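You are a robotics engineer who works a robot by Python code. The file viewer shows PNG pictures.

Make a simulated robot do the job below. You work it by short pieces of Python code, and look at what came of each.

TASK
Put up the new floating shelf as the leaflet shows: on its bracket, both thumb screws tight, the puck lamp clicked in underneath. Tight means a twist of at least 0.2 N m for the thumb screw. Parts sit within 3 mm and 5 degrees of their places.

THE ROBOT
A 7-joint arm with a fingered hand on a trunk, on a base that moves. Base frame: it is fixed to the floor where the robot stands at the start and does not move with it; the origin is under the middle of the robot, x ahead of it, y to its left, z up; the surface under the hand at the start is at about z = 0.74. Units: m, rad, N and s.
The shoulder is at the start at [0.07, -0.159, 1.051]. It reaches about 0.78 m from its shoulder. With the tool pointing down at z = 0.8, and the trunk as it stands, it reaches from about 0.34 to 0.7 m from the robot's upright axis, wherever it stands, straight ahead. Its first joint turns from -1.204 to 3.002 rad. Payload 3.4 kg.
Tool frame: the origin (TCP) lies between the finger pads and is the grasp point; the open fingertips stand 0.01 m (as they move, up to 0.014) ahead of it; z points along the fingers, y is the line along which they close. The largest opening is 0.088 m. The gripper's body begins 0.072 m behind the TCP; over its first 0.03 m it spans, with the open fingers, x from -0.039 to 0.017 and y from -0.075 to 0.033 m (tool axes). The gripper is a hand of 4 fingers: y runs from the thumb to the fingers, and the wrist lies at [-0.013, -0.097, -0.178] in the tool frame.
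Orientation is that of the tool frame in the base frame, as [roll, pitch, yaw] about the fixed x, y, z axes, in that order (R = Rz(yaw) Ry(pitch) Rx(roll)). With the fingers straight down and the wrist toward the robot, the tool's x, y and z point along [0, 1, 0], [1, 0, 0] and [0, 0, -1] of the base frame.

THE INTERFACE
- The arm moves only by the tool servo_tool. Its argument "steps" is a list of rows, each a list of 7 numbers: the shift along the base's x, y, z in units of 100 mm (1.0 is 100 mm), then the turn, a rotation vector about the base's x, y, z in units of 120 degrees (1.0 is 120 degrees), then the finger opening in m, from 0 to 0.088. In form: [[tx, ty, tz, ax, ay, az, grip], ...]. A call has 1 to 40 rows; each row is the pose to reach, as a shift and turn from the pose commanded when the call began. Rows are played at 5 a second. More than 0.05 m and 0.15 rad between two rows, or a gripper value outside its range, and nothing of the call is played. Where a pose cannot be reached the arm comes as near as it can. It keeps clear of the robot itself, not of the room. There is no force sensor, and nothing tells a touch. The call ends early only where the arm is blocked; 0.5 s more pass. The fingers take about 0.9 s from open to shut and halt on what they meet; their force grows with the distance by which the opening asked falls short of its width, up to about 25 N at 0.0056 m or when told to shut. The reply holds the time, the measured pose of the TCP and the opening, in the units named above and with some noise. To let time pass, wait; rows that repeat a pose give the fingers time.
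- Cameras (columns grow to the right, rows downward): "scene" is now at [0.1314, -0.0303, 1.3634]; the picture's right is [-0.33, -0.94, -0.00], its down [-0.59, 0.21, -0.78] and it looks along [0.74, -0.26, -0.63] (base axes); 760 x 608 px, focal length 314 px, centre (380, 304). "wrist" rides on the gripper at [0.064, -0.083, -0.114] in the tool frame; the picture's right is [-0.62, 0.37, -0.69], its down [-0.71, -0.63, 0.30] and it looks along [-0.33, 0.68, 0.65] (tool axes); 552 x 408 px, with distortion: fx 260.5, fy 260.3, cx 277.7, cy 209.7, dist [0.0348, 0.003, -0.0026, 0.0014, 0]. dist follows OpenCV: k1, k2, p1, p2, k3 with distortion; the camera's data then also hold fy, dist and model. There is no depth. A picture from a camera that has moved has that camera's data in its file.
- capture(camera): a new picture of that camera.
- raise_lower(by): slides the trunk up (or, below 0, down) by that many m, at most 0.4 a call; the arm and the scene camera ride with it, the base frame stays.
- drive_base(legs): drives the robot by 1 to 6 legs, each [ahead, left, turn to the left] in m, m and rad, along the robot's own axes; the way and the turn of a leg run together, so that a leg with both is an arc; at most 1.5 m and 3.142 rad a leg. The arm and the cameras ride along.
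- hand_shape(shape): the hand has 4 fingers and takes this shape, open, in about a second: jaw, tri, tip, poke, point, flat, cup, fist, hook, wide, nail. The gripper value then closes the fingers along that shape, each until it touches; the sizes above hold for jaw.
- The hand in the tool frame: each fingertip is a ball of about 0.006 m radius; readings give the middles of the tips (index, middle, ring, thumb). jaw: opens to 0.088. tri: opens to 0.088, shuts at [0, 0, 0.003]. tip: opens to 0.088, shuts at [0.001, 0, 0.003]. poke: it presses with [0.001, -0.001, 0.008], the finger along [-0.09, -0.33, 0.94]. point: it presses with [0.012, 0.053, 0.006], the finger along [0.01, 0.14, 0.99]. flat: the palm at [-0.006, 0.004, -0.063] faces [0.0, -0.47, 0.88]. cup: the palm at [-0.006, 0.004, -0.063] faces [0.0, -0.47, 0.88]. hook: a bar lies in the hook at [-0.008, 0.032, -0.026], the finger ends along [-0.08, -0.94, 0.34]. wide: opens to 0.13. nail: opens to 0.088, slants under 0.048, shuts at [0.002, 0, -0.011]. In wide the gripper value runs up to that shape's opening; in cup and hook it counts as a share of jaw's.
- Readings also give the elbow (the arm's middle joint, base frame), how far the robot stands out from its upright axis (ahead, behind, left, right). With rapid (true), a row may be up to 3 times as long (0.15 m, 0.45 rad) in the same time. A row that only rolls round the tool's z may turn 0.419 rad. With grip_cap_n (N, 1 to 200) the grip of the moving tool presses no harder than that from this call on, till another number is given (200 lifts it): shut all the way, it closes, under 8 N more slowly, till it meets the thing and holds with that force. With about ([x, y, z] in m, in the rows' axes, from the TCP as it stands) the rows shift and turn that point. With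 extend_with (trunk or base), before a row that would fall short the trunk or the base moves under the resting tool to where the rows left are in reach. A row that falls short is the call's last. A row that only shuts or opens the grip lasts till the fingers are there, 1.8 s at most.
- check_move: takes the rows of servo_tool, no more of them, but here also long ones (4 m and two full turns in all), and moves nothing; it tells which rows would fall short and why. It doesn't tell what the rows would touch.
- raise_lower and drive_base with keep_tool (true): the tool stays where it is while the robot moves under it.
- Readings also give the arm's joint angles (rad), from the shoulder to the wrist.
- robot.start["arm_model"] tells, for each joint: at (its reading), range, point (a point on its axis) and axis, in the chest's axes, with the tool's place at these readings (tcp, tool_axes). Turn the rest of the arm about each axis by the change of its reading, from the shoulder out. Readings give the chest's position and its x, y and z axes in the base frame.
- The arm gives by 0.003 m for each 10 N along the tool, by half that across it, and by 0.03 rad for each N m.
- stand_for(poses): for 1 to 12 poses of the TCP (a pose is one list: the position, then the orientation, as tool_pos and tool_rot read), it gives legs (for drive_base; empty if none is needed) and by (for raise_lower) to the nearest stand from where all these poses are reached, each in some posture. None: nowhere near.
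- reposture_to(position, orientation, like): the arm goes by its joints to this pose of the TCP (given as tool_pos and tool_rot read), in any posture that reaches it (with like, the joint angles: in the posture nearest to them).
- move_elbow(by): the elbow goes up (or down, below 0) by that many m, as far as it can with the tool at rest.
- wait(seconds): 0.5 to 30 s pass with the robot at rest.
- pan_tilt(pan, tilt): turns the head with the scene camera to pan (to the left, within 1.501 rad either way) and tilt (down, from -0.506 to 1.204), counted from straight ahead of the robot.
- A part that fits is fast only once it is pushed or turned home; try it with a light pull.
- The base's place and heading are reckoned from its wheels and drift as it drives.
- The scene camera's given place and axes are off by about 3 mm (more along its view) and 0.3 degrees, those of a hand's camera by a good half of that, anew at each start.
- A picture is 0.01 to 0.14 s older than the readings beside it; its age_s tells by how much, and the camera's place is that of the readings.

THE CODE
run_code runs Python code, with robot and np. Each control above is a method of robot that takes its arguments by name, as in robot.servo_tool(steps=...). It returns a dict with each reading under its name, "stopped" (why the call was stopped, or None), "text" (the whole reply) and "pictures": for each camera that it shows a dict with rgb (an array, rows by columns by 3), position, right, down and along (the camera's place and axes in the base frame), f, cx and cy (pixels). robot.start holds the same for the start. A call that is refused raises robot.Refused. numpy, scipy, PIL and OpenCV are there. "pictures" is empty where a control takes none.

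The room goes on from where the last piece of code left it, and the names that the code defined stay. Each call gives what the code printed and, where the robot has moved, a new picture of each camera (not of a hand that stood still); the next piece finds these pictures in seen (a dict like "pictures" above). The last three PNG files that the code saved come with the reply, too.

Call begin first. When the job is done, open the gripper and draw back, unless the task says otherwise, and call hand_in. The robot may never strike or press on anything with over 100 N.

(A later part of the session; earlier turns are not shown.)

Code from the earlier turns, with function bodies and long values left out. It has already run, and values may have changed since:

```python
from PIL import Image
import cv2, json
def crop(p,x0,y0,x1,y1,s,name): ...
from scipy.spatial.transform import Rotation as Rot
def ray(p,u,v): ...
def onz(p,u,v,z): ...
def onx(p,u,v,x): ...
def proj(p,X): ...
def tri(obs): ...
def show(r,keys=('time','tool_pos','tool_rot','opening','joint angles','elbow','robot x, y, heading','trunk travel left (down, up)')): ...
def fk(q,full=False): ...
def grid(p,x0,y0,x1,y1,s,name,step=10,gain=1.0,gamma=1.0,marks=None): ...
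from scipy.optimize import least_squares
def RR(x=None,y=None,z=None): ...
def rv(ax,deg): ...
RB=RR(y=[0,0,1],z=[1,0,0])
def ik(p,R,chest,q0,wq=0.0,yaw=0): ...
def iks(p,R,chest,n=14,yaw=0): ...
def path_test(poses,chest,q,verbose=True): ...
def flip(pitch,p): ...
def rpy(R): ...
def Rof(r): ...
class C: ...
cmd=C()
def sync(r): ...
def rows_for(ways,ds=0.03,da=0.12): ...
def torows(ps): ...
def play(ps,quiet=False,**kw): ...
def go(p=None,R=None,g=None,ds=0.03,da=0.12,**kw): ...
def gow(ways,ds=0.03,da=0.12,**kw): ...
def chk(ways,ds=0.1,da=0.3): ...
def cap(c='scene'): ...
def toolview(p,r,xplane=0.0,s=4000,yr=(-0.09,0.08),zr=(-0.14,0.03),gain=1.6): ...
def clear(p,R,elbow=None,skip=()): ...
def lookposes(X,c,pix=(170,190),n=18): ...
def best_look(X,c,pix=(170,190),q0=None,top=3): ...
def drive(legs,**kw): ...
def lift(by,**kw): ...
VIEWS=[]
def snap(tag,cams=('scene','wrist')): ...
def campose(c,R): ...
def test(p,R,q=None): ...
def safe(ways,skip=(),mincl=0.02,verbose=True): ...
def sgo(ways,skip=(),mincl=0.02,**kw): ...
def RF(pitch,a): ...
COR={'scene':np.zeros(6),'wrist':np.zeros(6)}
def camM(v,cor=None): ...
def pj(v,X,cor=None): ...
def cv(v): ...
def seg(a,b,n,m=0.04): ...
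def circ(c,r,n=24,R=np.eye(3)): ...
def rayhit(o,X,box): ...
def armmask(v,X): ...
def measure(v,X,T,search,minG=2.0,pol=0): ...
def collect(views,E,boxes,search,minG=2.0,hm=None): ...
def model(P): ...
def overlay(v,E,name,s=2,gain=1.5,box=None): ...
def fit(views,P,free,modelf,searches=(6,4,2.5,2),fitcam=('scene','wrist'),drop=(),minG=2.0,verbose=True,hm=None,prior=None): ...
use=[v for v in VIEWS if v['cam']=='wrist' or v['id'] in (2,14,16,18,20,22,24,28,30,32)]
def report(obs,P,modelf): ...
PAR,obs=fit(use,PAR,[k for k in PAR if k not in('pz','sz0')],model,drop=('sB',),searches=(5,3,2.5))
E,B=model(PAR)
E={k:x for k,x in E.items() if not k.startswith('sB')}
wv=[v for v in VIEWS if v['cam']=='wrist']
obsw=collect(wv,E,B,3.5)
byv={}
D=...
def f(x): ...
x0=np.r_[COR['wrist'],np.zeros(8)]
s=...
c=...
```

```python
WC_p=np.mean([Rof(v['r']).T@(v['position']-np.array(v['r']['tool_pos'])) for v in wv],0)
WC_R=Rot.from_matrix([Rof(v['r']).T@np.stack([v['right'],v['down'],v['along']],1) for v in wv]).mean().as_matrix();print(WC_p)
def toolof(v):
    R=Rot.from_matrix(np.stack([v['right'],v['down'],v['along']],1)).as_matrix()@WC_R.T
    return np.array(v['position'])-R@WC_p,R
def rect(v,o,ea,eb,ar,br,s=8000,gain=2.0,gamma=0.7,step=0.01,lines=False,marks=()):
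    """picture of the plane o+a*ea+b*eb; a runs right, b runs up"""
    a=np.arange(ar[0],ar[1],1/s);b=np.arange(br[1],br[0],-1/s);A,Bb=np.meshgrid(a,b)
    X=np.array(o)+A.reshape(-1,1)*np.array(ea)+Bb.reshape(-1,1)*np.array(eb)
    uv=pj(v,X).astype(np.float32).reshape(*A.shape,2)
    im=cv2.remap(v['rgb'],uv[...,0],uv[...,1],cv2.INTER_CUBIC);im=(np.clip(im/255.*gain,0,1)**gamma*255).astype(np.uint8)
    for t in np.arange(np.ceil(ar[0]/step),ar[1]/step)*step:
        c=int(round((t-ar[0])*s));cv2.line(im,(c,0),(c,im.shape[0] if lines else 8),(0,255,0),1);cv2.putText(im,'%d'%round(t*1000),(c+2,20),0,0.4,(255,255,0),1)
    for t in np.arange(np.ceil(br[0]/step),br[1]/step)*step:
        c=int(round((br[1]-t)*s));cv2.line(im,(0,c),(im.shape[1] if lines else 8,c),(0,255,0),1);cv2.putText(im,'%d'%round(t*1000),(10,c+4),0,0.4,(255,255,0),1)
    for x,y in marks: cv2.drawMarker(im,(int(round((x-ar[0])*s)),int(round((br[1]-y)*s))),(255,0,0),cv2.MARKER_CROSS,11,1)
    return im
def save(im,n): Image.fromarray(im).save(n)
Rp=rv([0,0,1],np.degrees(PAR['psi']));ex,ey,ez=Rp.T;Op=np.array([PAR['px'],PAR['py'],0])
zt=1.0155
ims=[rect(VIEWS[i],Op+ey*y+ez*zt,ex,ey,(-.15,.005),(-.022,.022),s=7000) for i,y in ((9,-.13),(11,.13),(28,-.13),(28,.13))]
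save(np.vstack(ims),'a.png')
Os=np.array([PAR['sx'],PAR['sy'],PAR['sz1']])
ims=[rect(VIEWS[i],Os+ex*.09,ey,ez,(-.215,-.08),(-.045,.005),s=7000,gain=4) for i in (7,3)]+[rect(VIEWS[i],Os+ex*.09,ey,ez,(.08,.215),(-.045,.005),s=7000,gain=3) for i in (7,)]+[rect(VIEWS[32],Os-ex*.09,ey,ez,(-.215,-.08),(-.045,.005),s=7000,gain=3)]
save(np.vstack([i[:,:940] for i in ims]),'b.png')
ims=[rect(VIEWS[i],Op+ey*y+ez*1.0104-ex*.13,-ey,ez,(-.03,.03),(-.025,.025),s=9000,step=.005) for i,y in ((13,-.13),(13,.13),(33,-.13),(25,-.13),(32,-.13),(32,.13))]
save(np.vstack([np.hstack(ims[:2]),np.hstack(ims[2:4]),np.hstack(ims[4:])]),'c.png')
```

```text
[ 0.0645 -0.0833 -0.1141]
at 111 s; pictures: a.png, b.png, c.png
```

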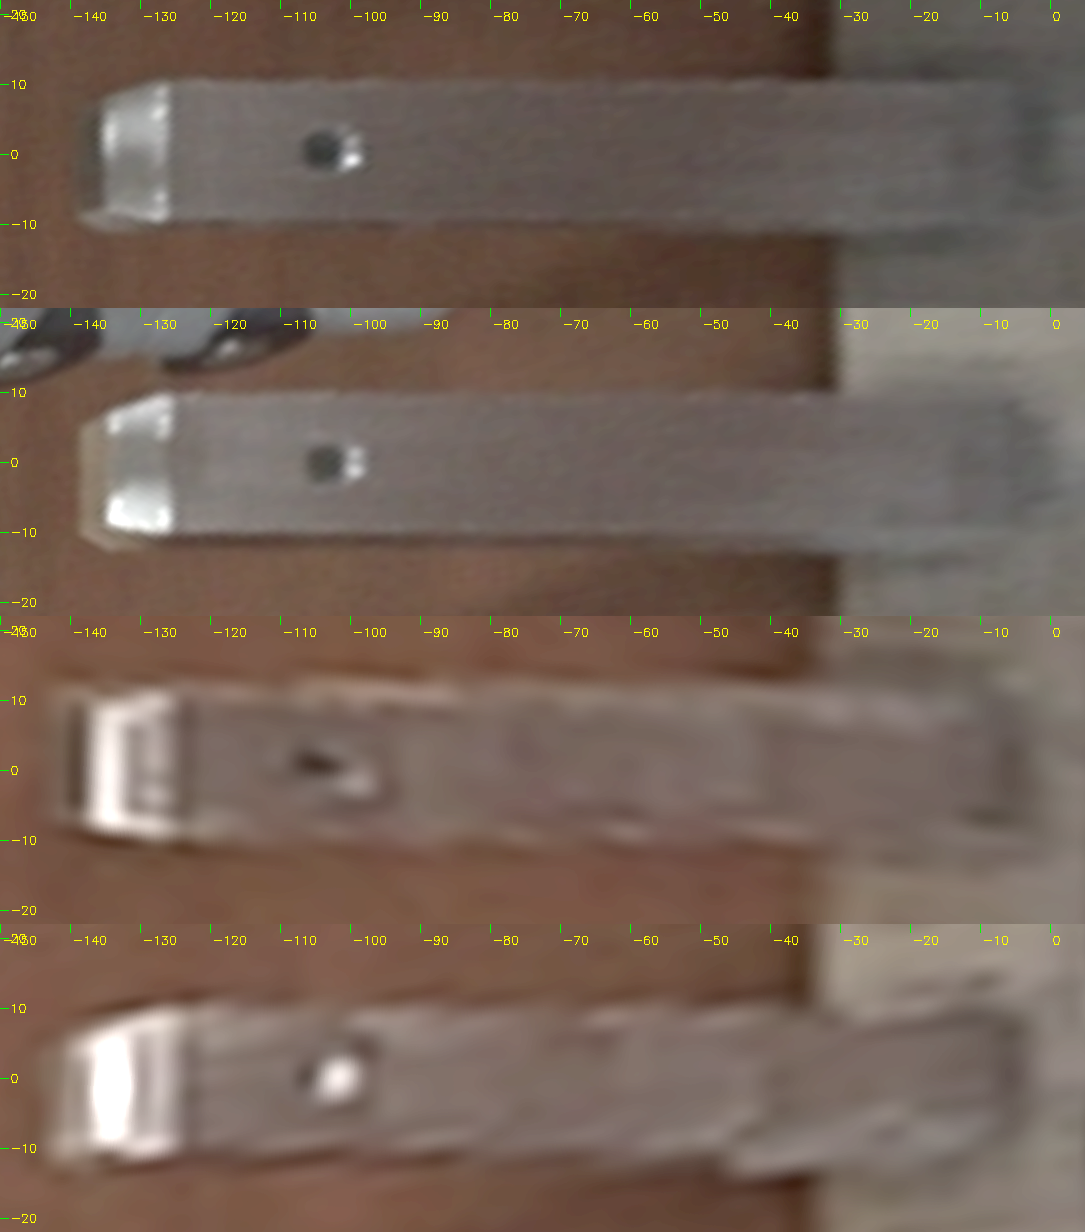

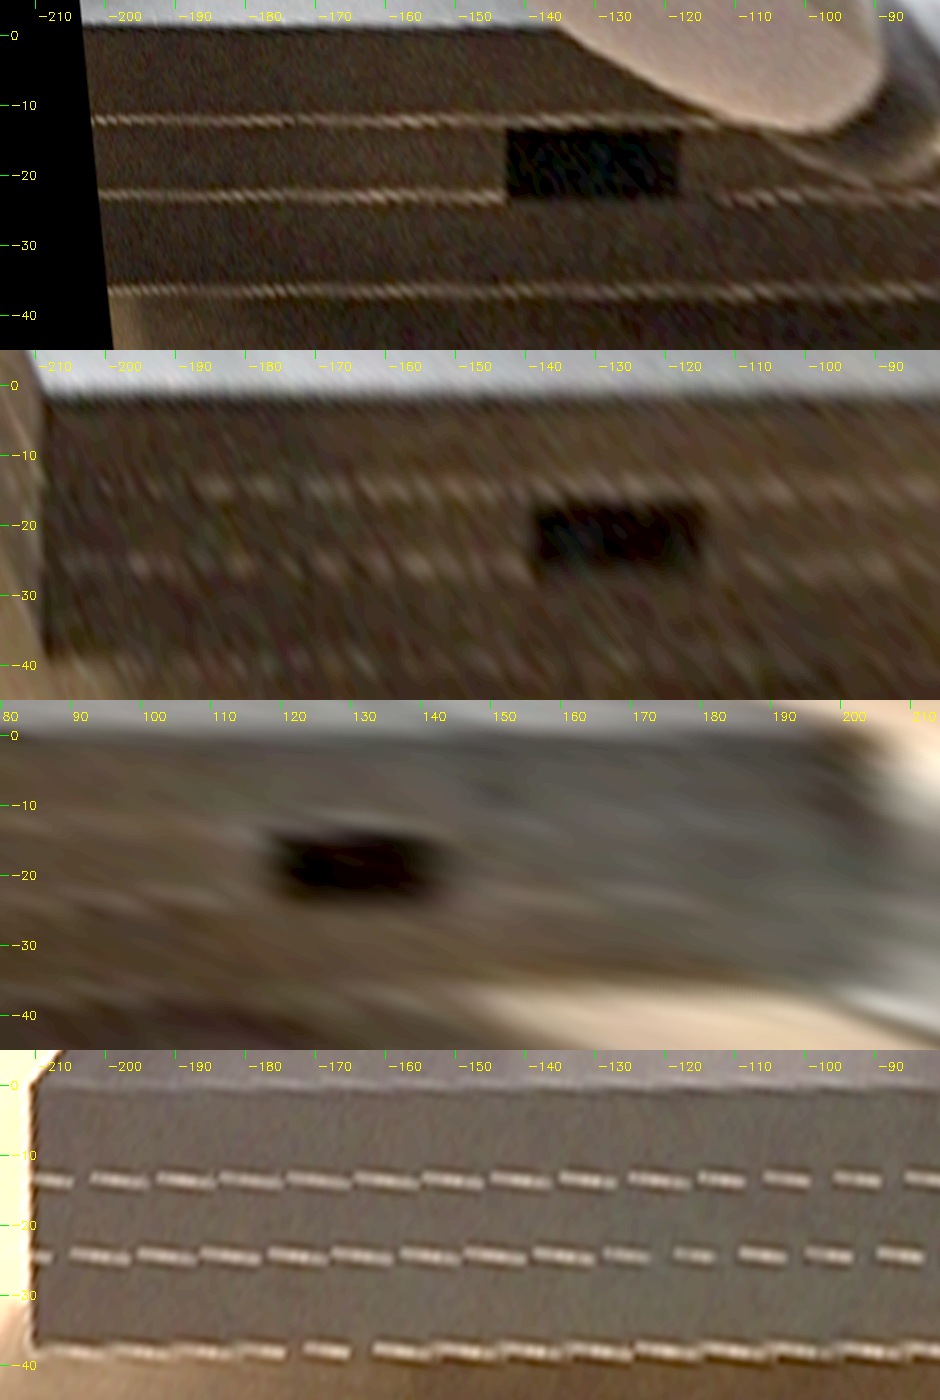

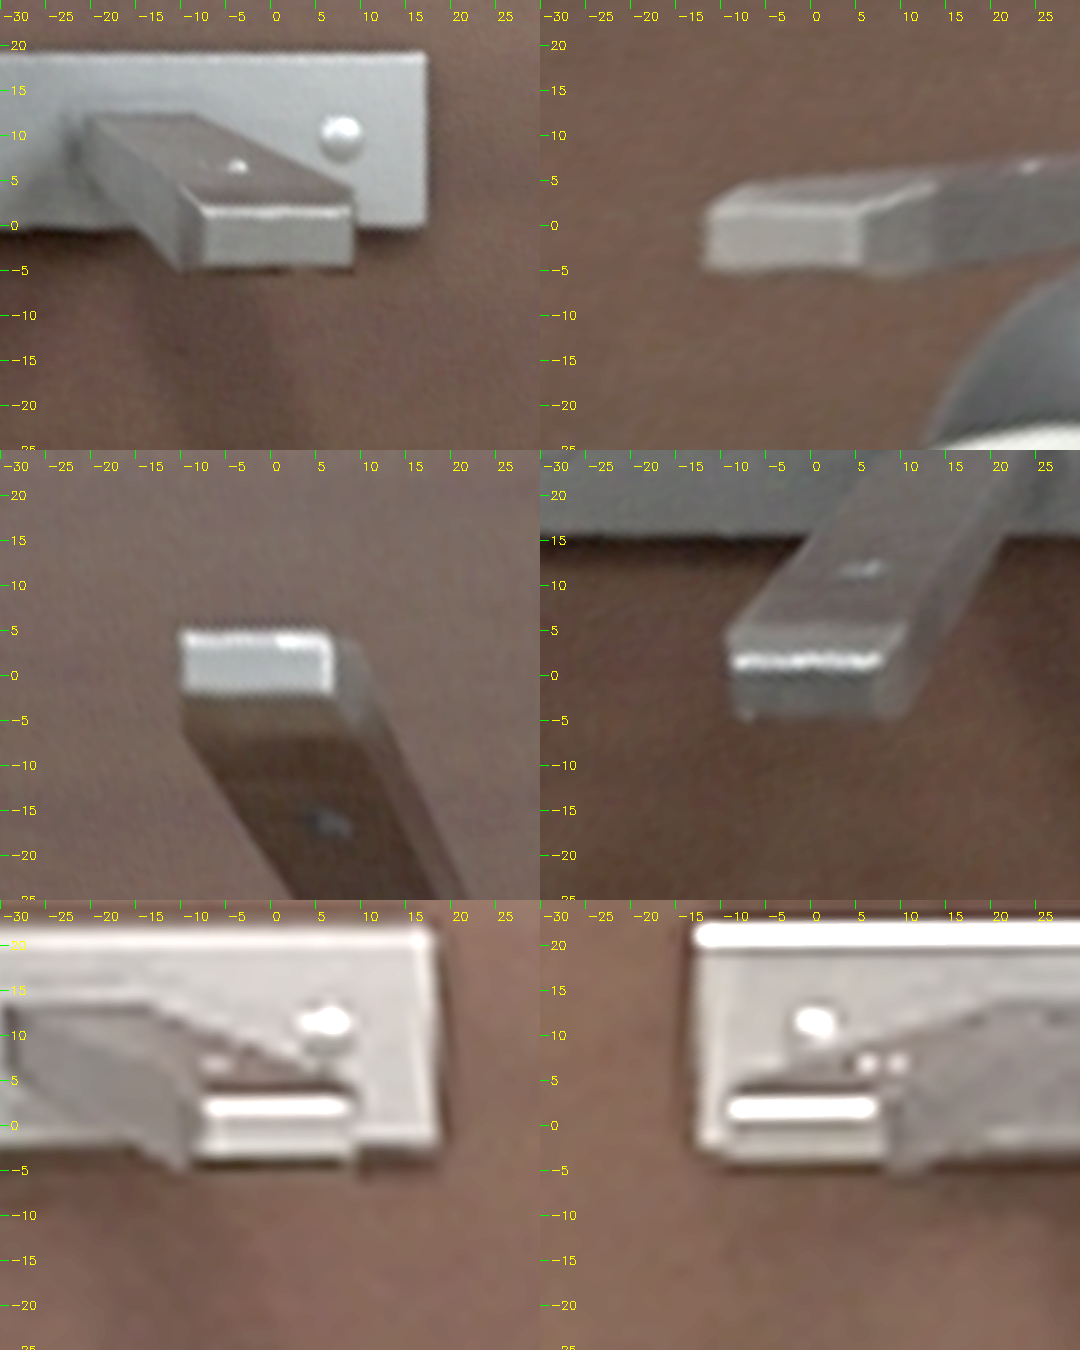

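```python
PAR['sz0']=PAR['sz1']-.038
RG=rv([0,0,1],np.degrees(PAR['spsi']))@rv([0,1,0],6)@RB
qb=np.array([1.5,.6,1.13,1.2,-1.07,1.08,-.27])
for bx,by,cz in ((-.05,-.35,.72),(-.05,-.35,.85),(-.05,-.35,1.0),(-.1,-.35,.8),(-.05,-.25,.8),(0,-.3,.8)):
    print(bx,by,cz)
    for p in ([.42,-.413,.79],[.498,-.413,.785]):
        q,e,pts=ik(p,RG,np.array([bx,by,cz]),qb,wq=.002);print('   ',q.round(2),'e%.3f'%e,pts[3].round(2),pts[5].round(2))
```

```text
-0.05 -0.35 0.72
    [ 1.57  0.95  1.53  2.51 -0.58  1.56 -1.54] e0.033 [ 0.21 -0.72  0.72] [ 0.24 -0.43  0.71]
    [ 1.63  0.89  1.46  2.23 -0.58  1.4  -1.38] e0.000 [ 0.22 -0.71  0.73] [ 0.31 -0.43  0.71]
-0.05 -0.35 0.85
    [ 0.91  0.93  1.66  2.38 -1.14  1.45 -1.47] e0.000 [ 0.17 -0.71  0.74] [ 0.23 -0.43  0.71]
    [ 1.11  0.84  1.57  2.1  -1.02  1.39 -1.29] e0.000 [ 0.21 -0.7   0.76] [ 0.31 -0.43  0.71]
-0.05 -0.35 1.0
    [ 0.54  0.79  1.68  1.96 -1.53  1.45 -1.16] e0.000 [ 0.13 -0.69  0.82] [ 0.23 -0.43  0.71]
    [ 0.75  0.68  1.62  1.7  -1.4   1.4  -1.02] e0.000 [ 0.18 -0.66  0.83] [ 0.31 -0.43  0.71]
-0.1 -0.35 0.8
    [ 1.24  0.91  1.58  2.29 -0.88  1.43 -1.42] e0.000 [ 0.15 -0.71  0.74] [ 0.23 -0.43  0.71]
    [ 1.39  0.79  1.47  1.98 -0.82  1.33 -1.23] e0.000 [ 0.18 -0.69  0.76] [ 0.31 -0.43  0.71]
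-0.05 -0.25 0.8
    [ 1.51  1.39  1.23  2.51 -0.98  1.34 -1.15] e0.000 [ 0.1  -0.68  0.79] [ 0.23 -0.43  0.71]
    [ 1.52  1.2   1.29  2.22 -0.91  1.27 -1.05] e0.000 [ 0.15 -0.66  0.79] [ 0.31 -0.43  0.71]
0 -0.3 0.8
    [ 1.56  1.08  1.01  2.51 -1.12  1.72 -1.26] e0.333 [ 0.22 -0.69  0.78] [ 0.26 -0.42  0.68]
    [ 1.31  1.13  1.46  2.4  -0.92  1.41 -1.29] e0.000 [ 0.21 -0.7   0.76] [ 0.31 -0.43  0.71]
at 111 s; pictures: none, as the robot has not moved
```

```python
r=lift(0.18)
r=drive([[-0.167,0.078,0]]);cmd.stand=2
r=sgo([([.42,-.43,.95],RG,0.06)]);robot.pan_tilt(pan=0,tilt=0.55);s,w=snap('g0')
PAR1=dict(PAR)
def rigid(P0):
    def m(Q):
        P=dict(P0);Rz=rv([0,0,1],np.degrees(Q['dpsi']));c=np.array([.7,-.4,0])
        for a,b in (('px','py'),('sx','sy'),('lx','ly')):
            X=Rz@(np.array([P0[a],P0[b],0])-c)+c+[Q['dx'],Q['dy'],0];P[a],P[b]=X[0],X[1]
        P['psi']+=Q['dpsi'];P['spsi']+=Q['dpsi']
        for k in ('zt','bz0','bz1','sz0','sz1','lz'): P[k]+=Q['dz']
        m.P=P;return model(P)
    return m
def reloc(views,drop=('sB',),Q=None,**kw):
    m=rigid(PAR1);Q,obs=fit(views,Q or dict(dx=0,dy=0,dz=0,dpsi=0),['dx','dy','dz','dpsi'],m,fitcam=(),drop=drop,searches=(8,4,2.5),**kw);m(Q);return m.P,Q
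PAR,Q=reloc([s])
```

```text
stopped: None | time=113.5 | tool_pos=[0.6599, -0.6601, 1.1278] | tool_rot=[1.745, 0.0, 1.571] | opening=0.0587 | joint angles=[2.663, 1.251, 0.915, 2.058, -0.014, 0.745, -1.37] | elbow=[0.2391, -0.8436, 0.9875] | robot x, y, heading=[0.1073, -0.4282, -0.003] | trunk travel left (down, up)=[-0.524, 0.316]
stopped: None | time=115.4 | tool_pos=[0.4928, -0.5811, 1.1296] | tool_rot=[1.745, 0.001, 1.563] | opening=0.0587 | joint angles=[2.665, 1.25, 0.916, 2.056, -0.01, 0.745, -1.37] | elbow=[0.0706, -0.7631, 0.9893] | robot x, y, heading=[-0.0561, -0.3428, -0.007] | trunk travel left (down, up)=[-0.523, 0.317]
safe? True (0.093, 'shelf') margin 0.01 e 0.000 [ 1.52  1.03  1.5   2.5  -0.66  1.49 -1.46] 
t 118.4 pos [0.4203, -0.4322, 0.9481] err mm [ 0.3 -2.2 -1.9] deg [0.11 0.09 0.25] open 0.0587 q [2.169, 0.878, 0.838, 2.508, -0.506, 1.705, -1.134]
search 8 n 255 med|r| 0.112
search 4 n 251 med|r| 0.095
search 2.5 n 248 med|r| 0.096
{'dx': (-0.0008, 0.0002), 'dy': (-0.0013, 0.0001), 'dz': (0.0006, 0.0001), 'dpsi': (-0.0014, 0.0003)}
at 120 s; pictures: scene, wrist
```

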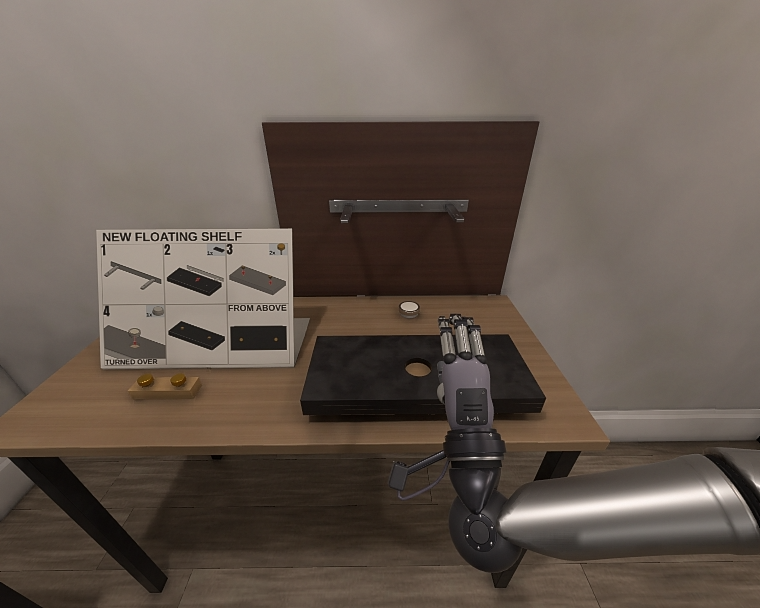

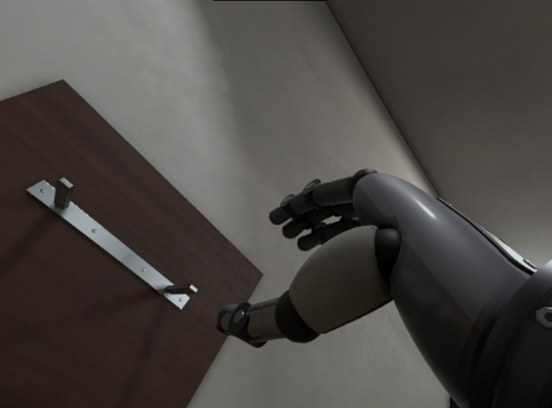

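```python
Rs=rv([0,0,1],np.degrees(PAR['spsi']));sxv,syv,_=Rs.T;RG=Rs@rv([0,1,0],6)@RB
Sc=np.array([PAR['sx'],PAR['sy'],PAR['sz1']-.019]);print(Sc)
pg=Sc+sxv*(-.09+.043)+syv*0.003+[0,0,.001]
pre=pg-sxv*0.058
r=sgo([(pre+[-.01,0,.08],RG,0.05),(pre+[-.01,0,0],RG,.05),(pre,RG,.05)],mincl=-0.02,ds=0.02)
robot.pan_tilt(pan=-0.1,tilt=0.8);s,w=snap('g1');print(toolof(w)[0],pre)
grid(w,120,150,440,408,4,'a.png',gain=2,gamma=.7,step=20)
```

```text
[ 0.5445 -0.4158  0.7838]
safe? True (-0.013, 'table') margin 0.07 e 0.000 [ 0.81  0.87  1.66  2.16 -1.26  1.41 -1.31] 
t 122.5 pos [0.4393, -0.4151, 0.7836] err mm [-0.1 -0.6 -1.2] deg [0.11 0.03 0.33] open 0.0504 q [1.482, 0.744, 0.935, 2.169, -0.984, 1.815, -1.114]
[ 0.4389 -0.4134  0.7847] [ 0.4394 -0.4145  0.7848]
at 124 s; pictures: scene, wrist, a.png
```

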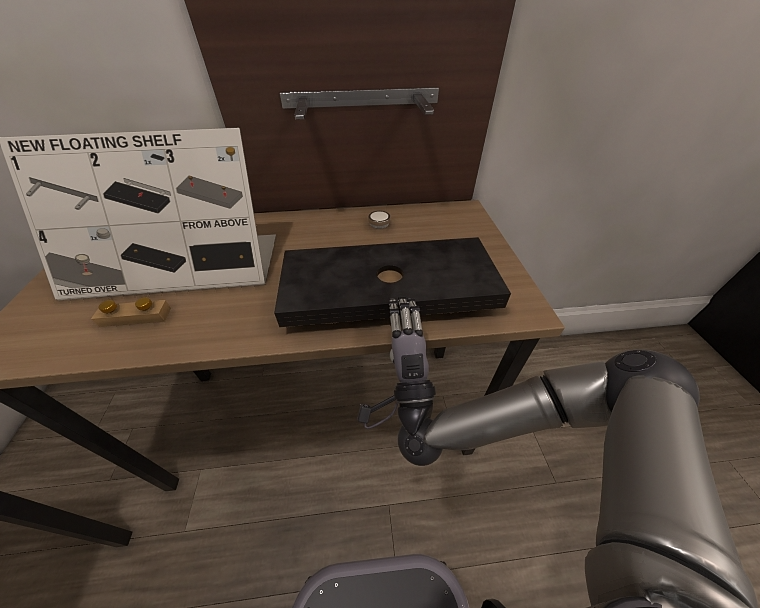

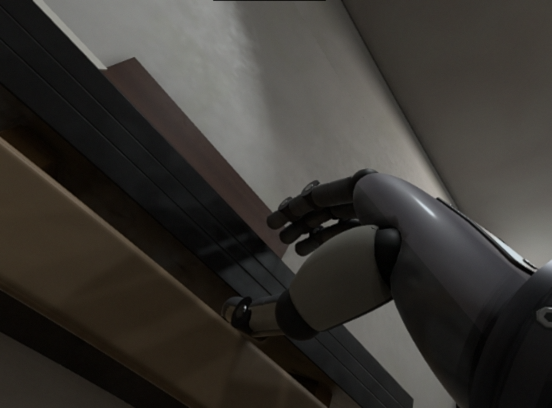

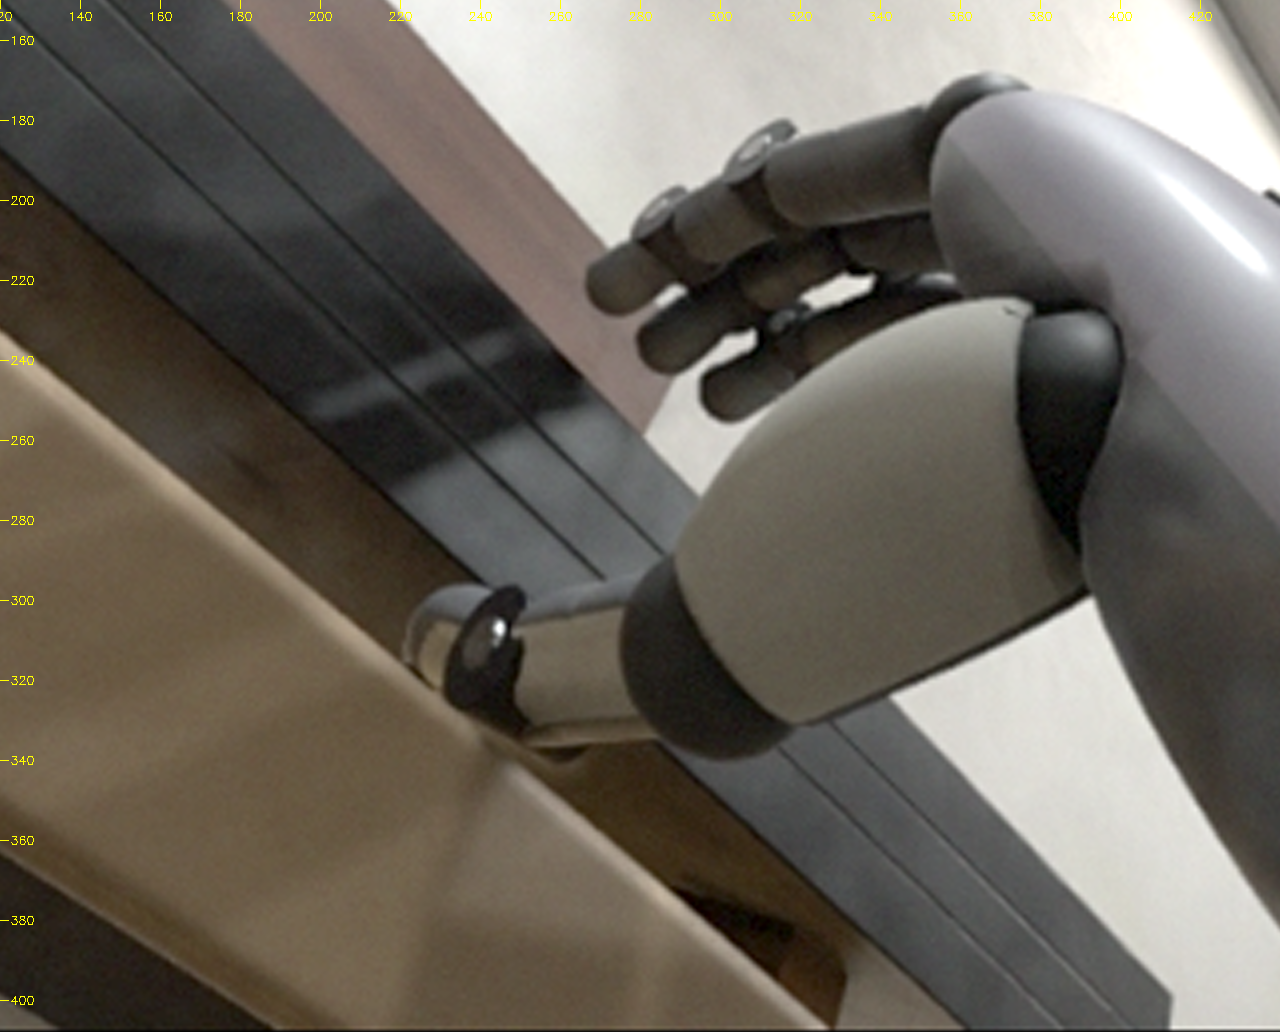

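```python
E,B=model(PAR)
o=collect([w],{k:E[k] for k in('sT0','sB0','tfront')},[],4);report(o,PAR,model)
r=go(pg-sxv*0.025,ds=0.008);s,w=snap('g2');print(toolof(w)[0]-cmd.p)
r=go(pg,ds=0.006);s,w=snap('g3');print(toolof(w)[0]-cmd.p,np.degrees(Rot.from_matrix(toolof(w)[1]@cmd.R.T).as_rotvec()))
P2,_=fit([s],PAR,['sx','sy','spsi'],model,fitcam=(),drop=('sB',),searches=(3,2));print(PAR['sx'],PAR['sy'])
grid(s,260,220,540,420,5,'a.png',gain=1.5,gamma=.7,step=20)
```

```text
37 w sT0:0.3(17) sB0:1.4(13) tfront:-2.7(3)
t 125.8 pos [0.4737, -0.4141, 0.7833] err mm [ 1.3 -0.1 -1.5] deg [ 0.12 -0.08  0.33] open 0.0503 q [1.496, 0.71, 0.965, 2.051, -0.925, 1.744, -1.044]
[ 0.0004  0.0009 -0.0007]
t 127.7 pos [0.4982, -0.414, 0.7836] err mm [ 0.8 -0.4 -1.2] deg [ 0.12 -0.08  0.33] open 0.0504 q [1.504, 0.684, 0.981, 1.967, -0.89, 1.693, -0.997]
[ 0.0002  0.001  -0.0009] [0.09   0.0978 0.3348]
search 3 n 251 med|r| 0.156
search 2 n 248 med|r| 0.153
{'sx': (0.544, 0.0001), 'sy': (-0.4157, 0.0002), 'spsi': (0.0163, 0.0012)}
0.544450566635558 -0.4158397962006048
at 128 s; pictures: scene, wrist, a.png
```

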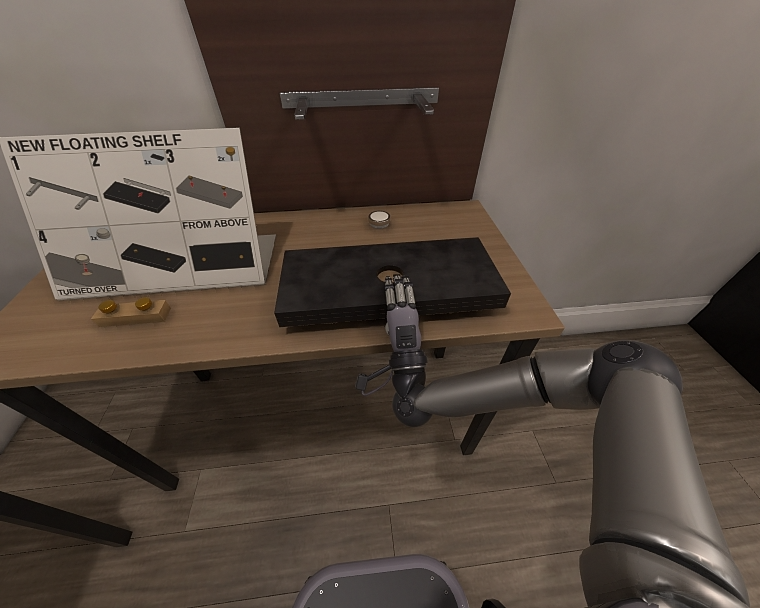

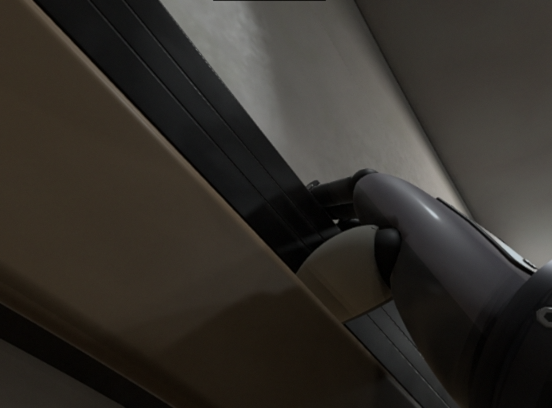

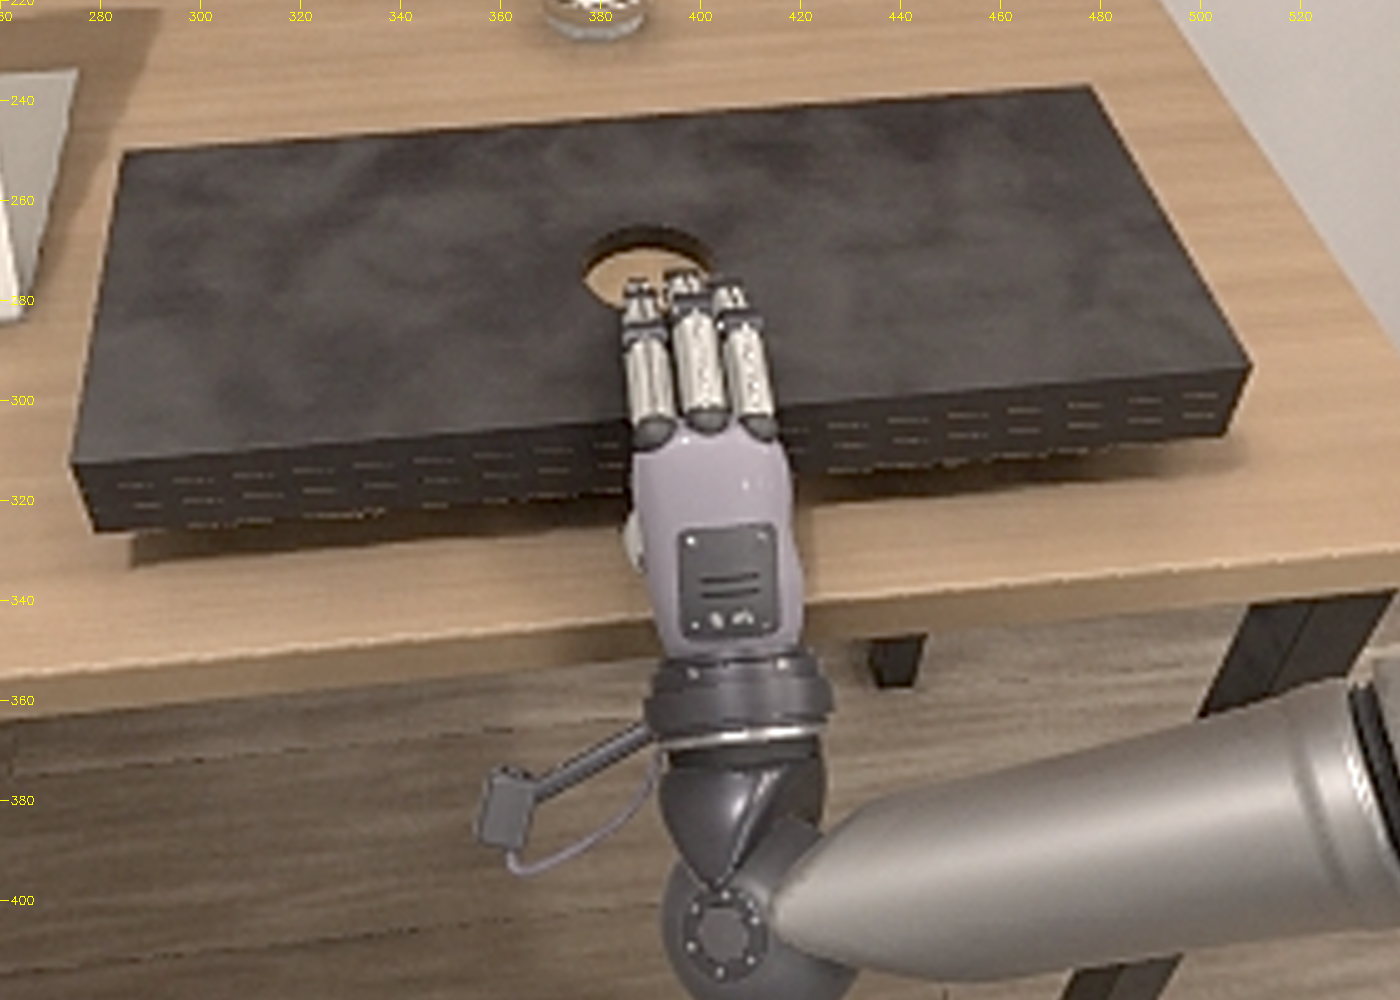

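```python
r=go(g=0.04);r=go(g=0.0);r=go(g=0.0);print(r['fingertips'])
s0,w0=snap('g4')
r=go(pg+[0,0,.012],ds=0.003);print(r['fingertips']);s,w=snap('g5')
print(toolof(w)[0]-cmd.p,np.degrees(Rot.from_matrix(toolof(w)[1]@cmd.R.T).as_rotvec()))
grid(s0,260,220,540,350,5,'a.png',gain=1.5,gamma=.7,step=20)
grid(s,260,220,540,350,5,'b.png',gain=1.5,gamma=.7,step=20)
```

```text
t 129.0 pos [0.4983, -0.4141, 0.7836] err mm [ 0.9 -0.5 -1.2] deg [ 0.12 -0.08  0.33] open 0.04 q [1.504, 0.684, 0.981, 1.967, -0.89, 1.693, -0.997]
t 130.2 pos [0.4984, -0.4139, 0.7839] err mm [ 1.  -0.3 -0.9] deg [-0.05 -0.15  0.38] open 0.0291 q [1.506, 0.684, 0.981, 1.965, -0.892, 1.693, -0.998]
t 130.5 pos [0.4984, -0.4139, 0.7839] err mm [ 1.  -0.3 -0.9] deg [-0.05 -0.15  0.33] open 0.0293 q [1.506, 0.684, 0.981, 1.965, -0.892, 1.693, -0.998]
[[0.0053, 0.0218, 0.0026], [-0.0099, 0.0232, 0.0034], [-0.0233, 0.0234, 0.0002], [-0.0004, -0.0219, 0.0025]]
t 132.4 pos [0.4989, -0.4128, 0.7931] err mm [ 1.5  0.8 -3.7] deg [0.11 0.43 0.38] open 0.0275 q [1.532, 0.696, 0.99, 1.995, -0.866, 1.679, -1.014]
[[0.0052, 0.0205, 0.0025], [-0.0095, 0.0199, 0.0035], [-0.0226, 0.0204, 0.0003], [0.0001, -0.025, 0.0017]]
[ 0.0011  0.001  -0.0027] [0.0452 0.5422 0.3812]
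at 133 s; pictures: scene, wrist, a.png, b.png
```

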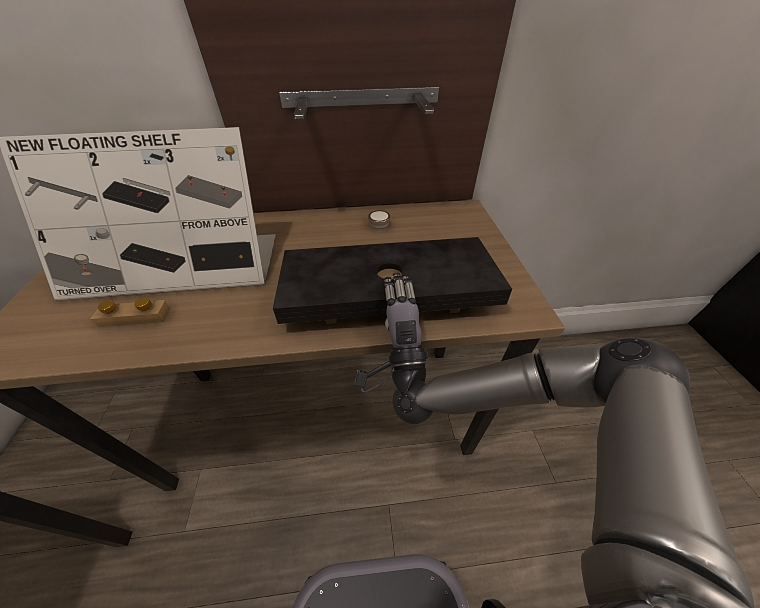

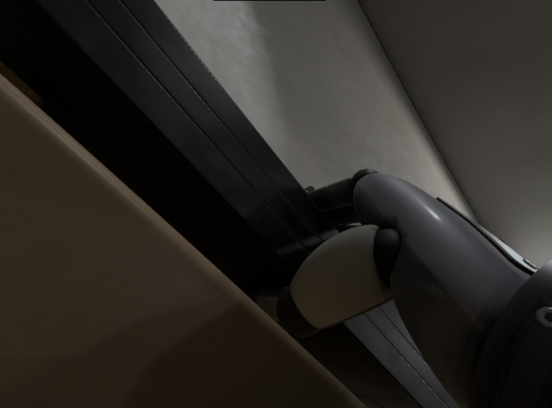

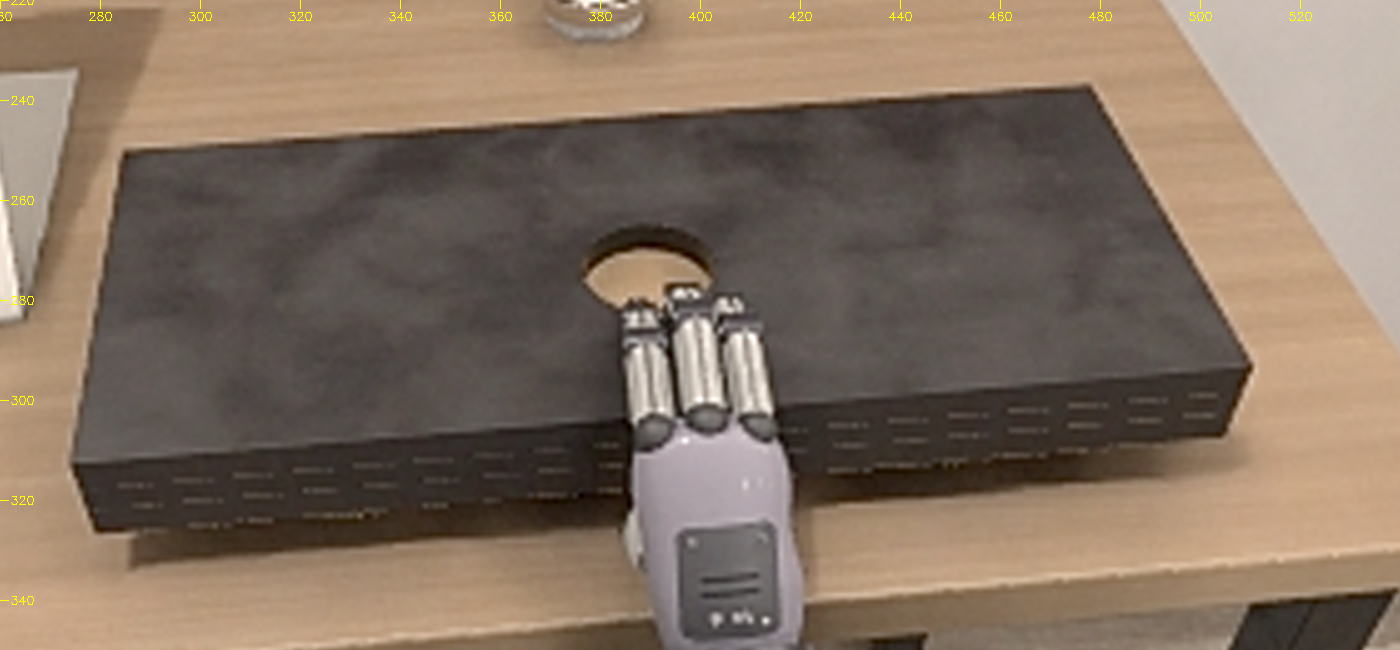

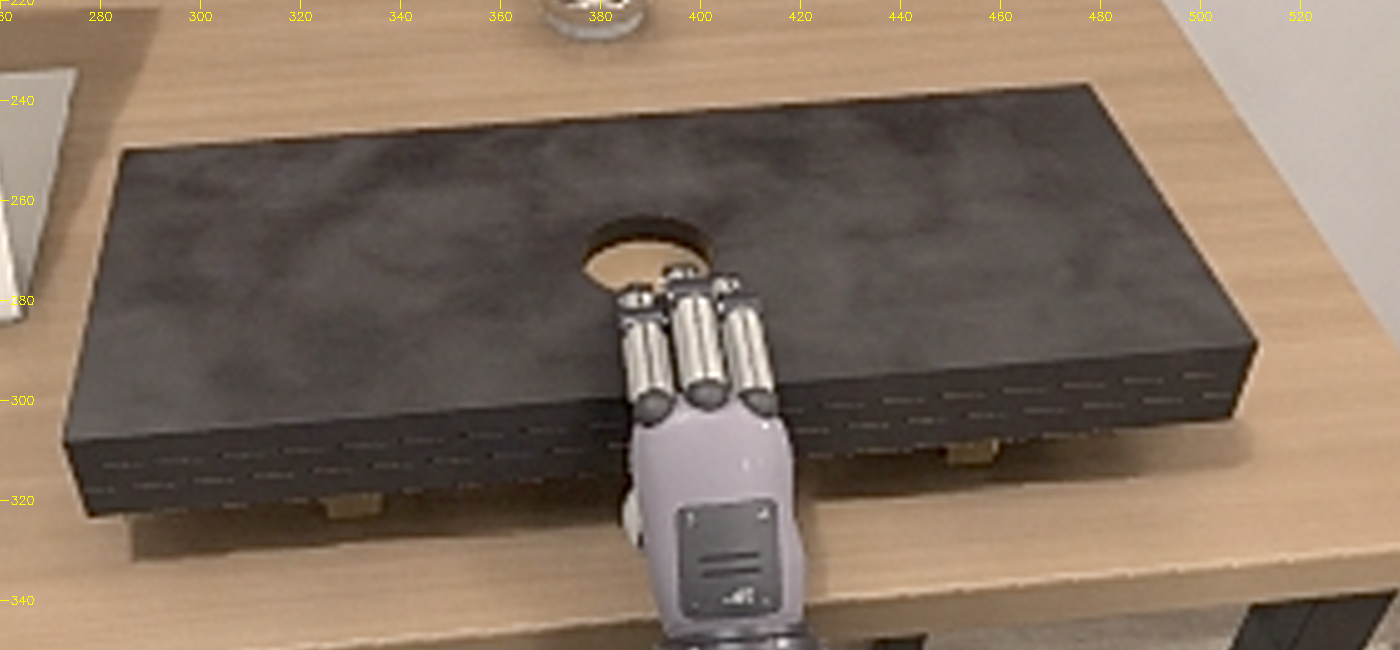

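```python
# shelf frame: x toward the slots, z toward the face with the screw holes (its top when mounted)
SH=np.array([.09,.21,.019])
def shelfmodel(c0,R0,extra=()):
    def m(Q):
        R=Rot.from_rotvec([Q['a'],Q['b'],Q['c']]).as_matrix()@R0;c=c0+[Q['x'],Q['y'],Q['z']];G=lambda X:X@R.T+c;E={}
        Wd,L,H=SH;cs=[(-Wd,L),(-Wd,-L),(Wd,-L),(Wd,L)]
        for i in range(4):
            a,b=cs[i],cs[(i+1)%4];n=30 if i%2==0 else 16
            E['sT%d'%i]=G(seg([*a,H],[*b,H],n));E['sB%d'%i]=G(seg([*a,-H],[*b,-H],n));E['sV%d'%i]=G(seg([*a,-H],[*a,H],5,.2))
        E['ohole']=G(circ([-.0134,0,-H],.0228))
        m.c,m.R=c,R;return E,[(c,R,SH-3e-4)]+list(extra)
    return m
def fitshelf(views,c0,R0,searches=(6,3,2),drop=(),extra=(),verbose=False,minG=2.0,hm=None):
    m=shelfmodel(c0,R0,extra);Q,obs=fit(views,dict(x=0,y=0,z=0,a=0,b=0,c=0),list('xyzabc'),m,fitcam=(),searches=searches,drop=drop,verbose=verbose,minG=minG,hm=hm)
    E,_=m(Q);res=np.concatenate([((pj(v,E[k][i])-mm)*n).sum(1) for v,k,i,mm,n in obs])
    fitshelf.E=E;fitshelf.obs=obs;fitshelf.Q=Q;fitshelf.m=m
    print('shelf c',m.c.round(4),'rpy',np.degrees(Rot.from_matrix(m.R).as_euler('xyz')).round(2),'n',len(res),'med %.2f'%np.median(abs(res)))
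    return m.c,m.R
def inhand(w,c,R):
    p,Rt=toolof(w);return Rt.T@(c-p),Rt.T@R
def fromhand(w,h):
    p,Rt=toolof(w);return p+Rt@h[0],Rt@h[1]
Rup=Rs@rv([1,0,0],180)
c,R=fitshelf([s],Sc+[0,0,.004],rv([0,1,0],3)@Rup);h=inhand(w,c,R)
for dz in (.022,.034):
    r=go(pg+[0,0,dz],ds=0.003);print(r['fingertips']);s,w=snap('g6')
    print(toolof(w)[0]-cmd.p,np.degrees(Rot.from_matrix(toolof(w)[1]@cmd.R.T).as_rotvec()))
    c,R=fromhand(w,h);c,R=fitshelf([s],c-[0,0,.002],rv([0,1,0],2)@R);h=inhand(w,c,R);print(h[0])
overlay(s,fitshelf.E,'a.png',s=5,box=(260,210,540,350))
```

```text
shelf c [ 0.5458 -0.4157  0.7872] rpy [179.98   3.14   0.87] n 129 med 0.09
t 134.8 pos [0.4963, -0.4141, 0.8056] err mm [-1.1 -0.5 -1.2] deg [-0.01  0.6   0.21] open 0.0268 q [1.517, 0.724, 1.026, 2.014, -0.88, 1.653, -1.04]
[[0.0046, 0.0189, 0.0031], [-0.0095, 0.0199, 0.0035], [-0.0226, 0.0204, 0.0003], [0.0001, -0.025, 0.0037]]
[-0.0001 -0.     -0.0003] [0.0737 0.6303 0.3847]
shelf c [ 0.5464 -0.4162  0.7944] rpy [-179.93    8.94    1.42] n 124 med 0.09
[-0.0037 -0.0064  0.0501]
t 136.6 pos [0.498, -0.4154, 0.8159] err mm [ 0.6 -1.8 -2.9] deg [0.04 0.89 0.5 ] open 0.0268 q [1.545, 0.737, 1.035, 2.039, -0.857, 1.639, -1.054]
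[[0.0046, 0.0189, 0.0031], [-0.0095, 0.0199, 0.0035], [-0.0226, 0.0204, 0.0003], [-0.0006, -0.0259, 0.0026]]
[ 0.0005 -0.0004 -0.002 ] [-0.0248  0.7367  0.4225]
shelf c [ 0.5479 -0.4161  0.8008] rpy [-179.88   14.11    1.43] n 128 med 0.10
[-0.0033 -0.0101  0.0515]
at 137 s; pictures: scene, wrist, a.png
```

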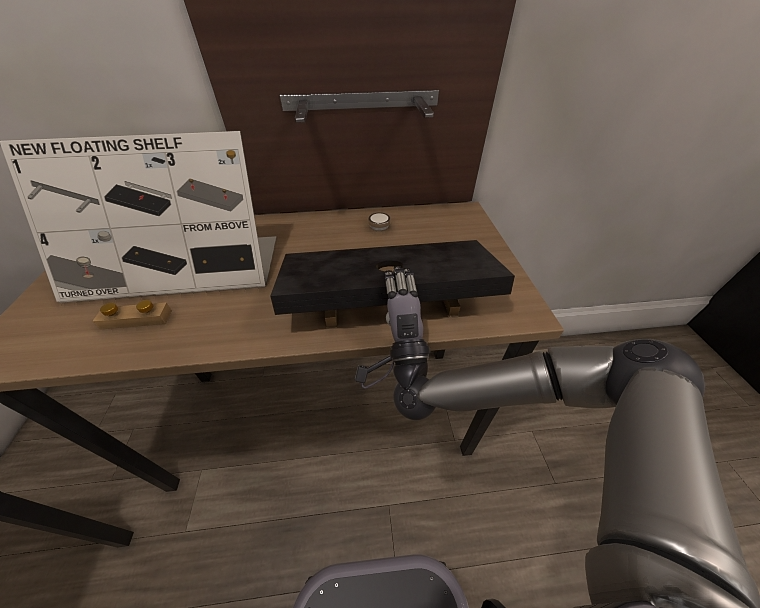

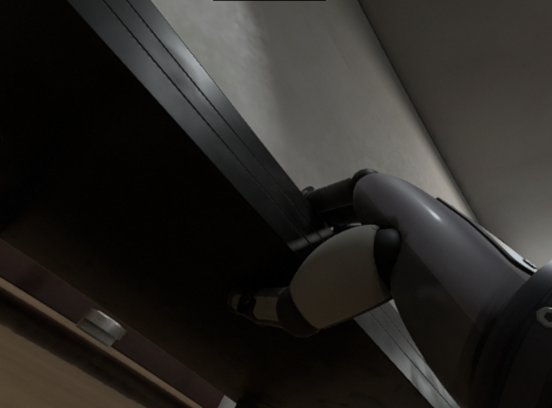

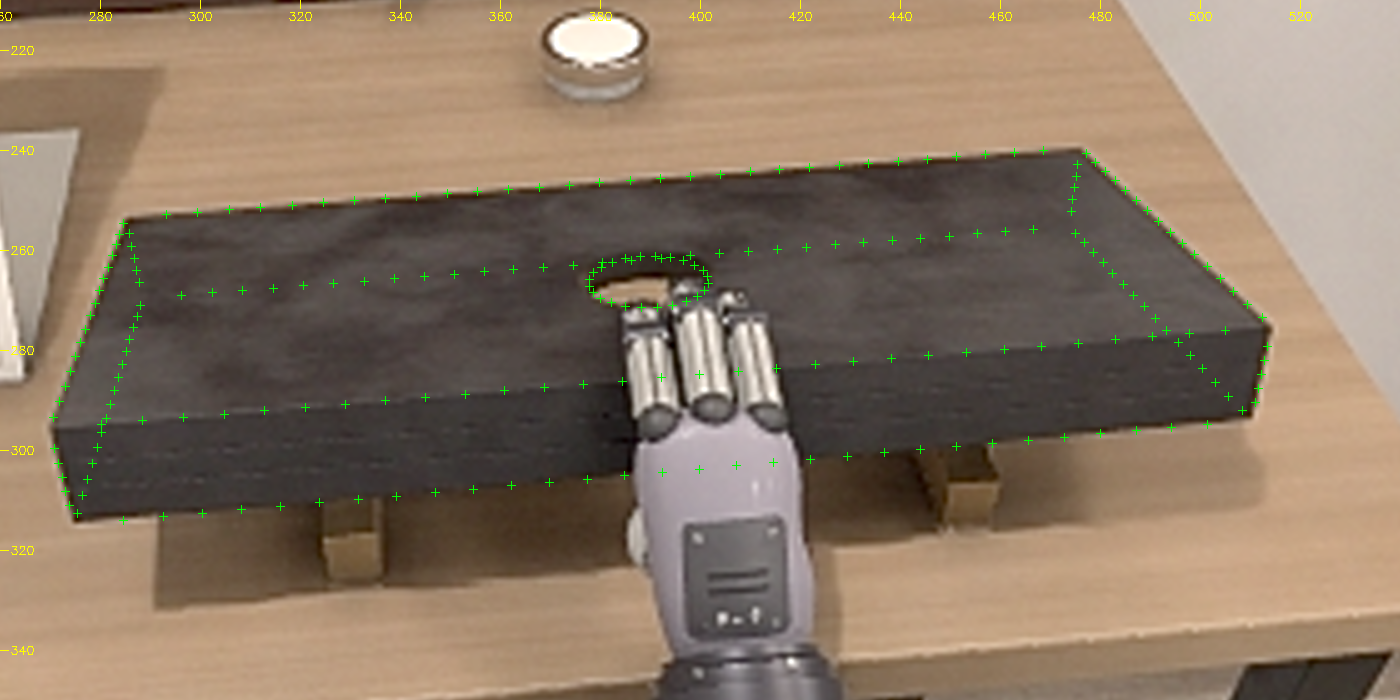

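```python
for dz in (.044,.054):
    r=go(pg+[0,0,dz],ds=0.003);print(r['fingertips']);s,w=snap('g7')
    print(toolof(w)[0]-cmd.p,np.degrees(Rot.from_matrix(toolof(w)[1]@cmd.R.T).as_rotvec()))
    c,R=fromhand(w,h);c,R=fitshelf([s],c-[0,0,.001],rv([0,1,0],1.5)@R);h=inhand(w,c,R);print(h[0])
overlay(s,fitshelf.E,'a.png',s=5,box=(260,210,540,350))
```

```text
t 138.3 pos [0.4977, -0.414, 0.8269] err mm [ 0.3 -0.4 -1.9] deg [-0.02  1.    0.33] open 0.0264 q [1.567, 0.749, 1.042, 2.063, -0.836, 1.625, -1.068]
[[0.0046, 0.0189, 0.0031], [-0.0095, 0.0199, 0.0035], [-0.0226, 0.0204, 0.0003], [-0.0006, -0.0259, 0.0026]]
[ 0.0023 -0.0008 -0.0015] [-0.3228  0.6213  0.1065]
shelf c [ 0.5481 -0.4158  0.8068] rpy [-179.78   18.6     1.64] n 124 med 0.08
[-0.0021 -0.0147  0.0504]
t 140.1 pos [0.4966, -0.4149, 0.8383] err mm [-0.8 -1.3 -0.5] deg [0.05 0.32 0.15] open 0.0271 q [1.587, 0.754, 1.051, 2.075, -0.827, 1.627, -1.08]
[[0.0046, 0.0189, 0.0031], [-0.0095, 0.0199, 0.0035], [-0.0225, 0.0211, -0.0001], [-0.0007, -0.0272, 0.0025]]
[ 0.0003 -0.0004  0.    ] [0.0257 0.2815 0.1538]
shelf c [ 0.5486 -0.4155  0.8127] rpy [-179.67   22.87    1.83] n 123 med 0.13
[-0.0025 -0.0204  0.0535]
at 141 s; pictures: scene, wrist, a.png
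```

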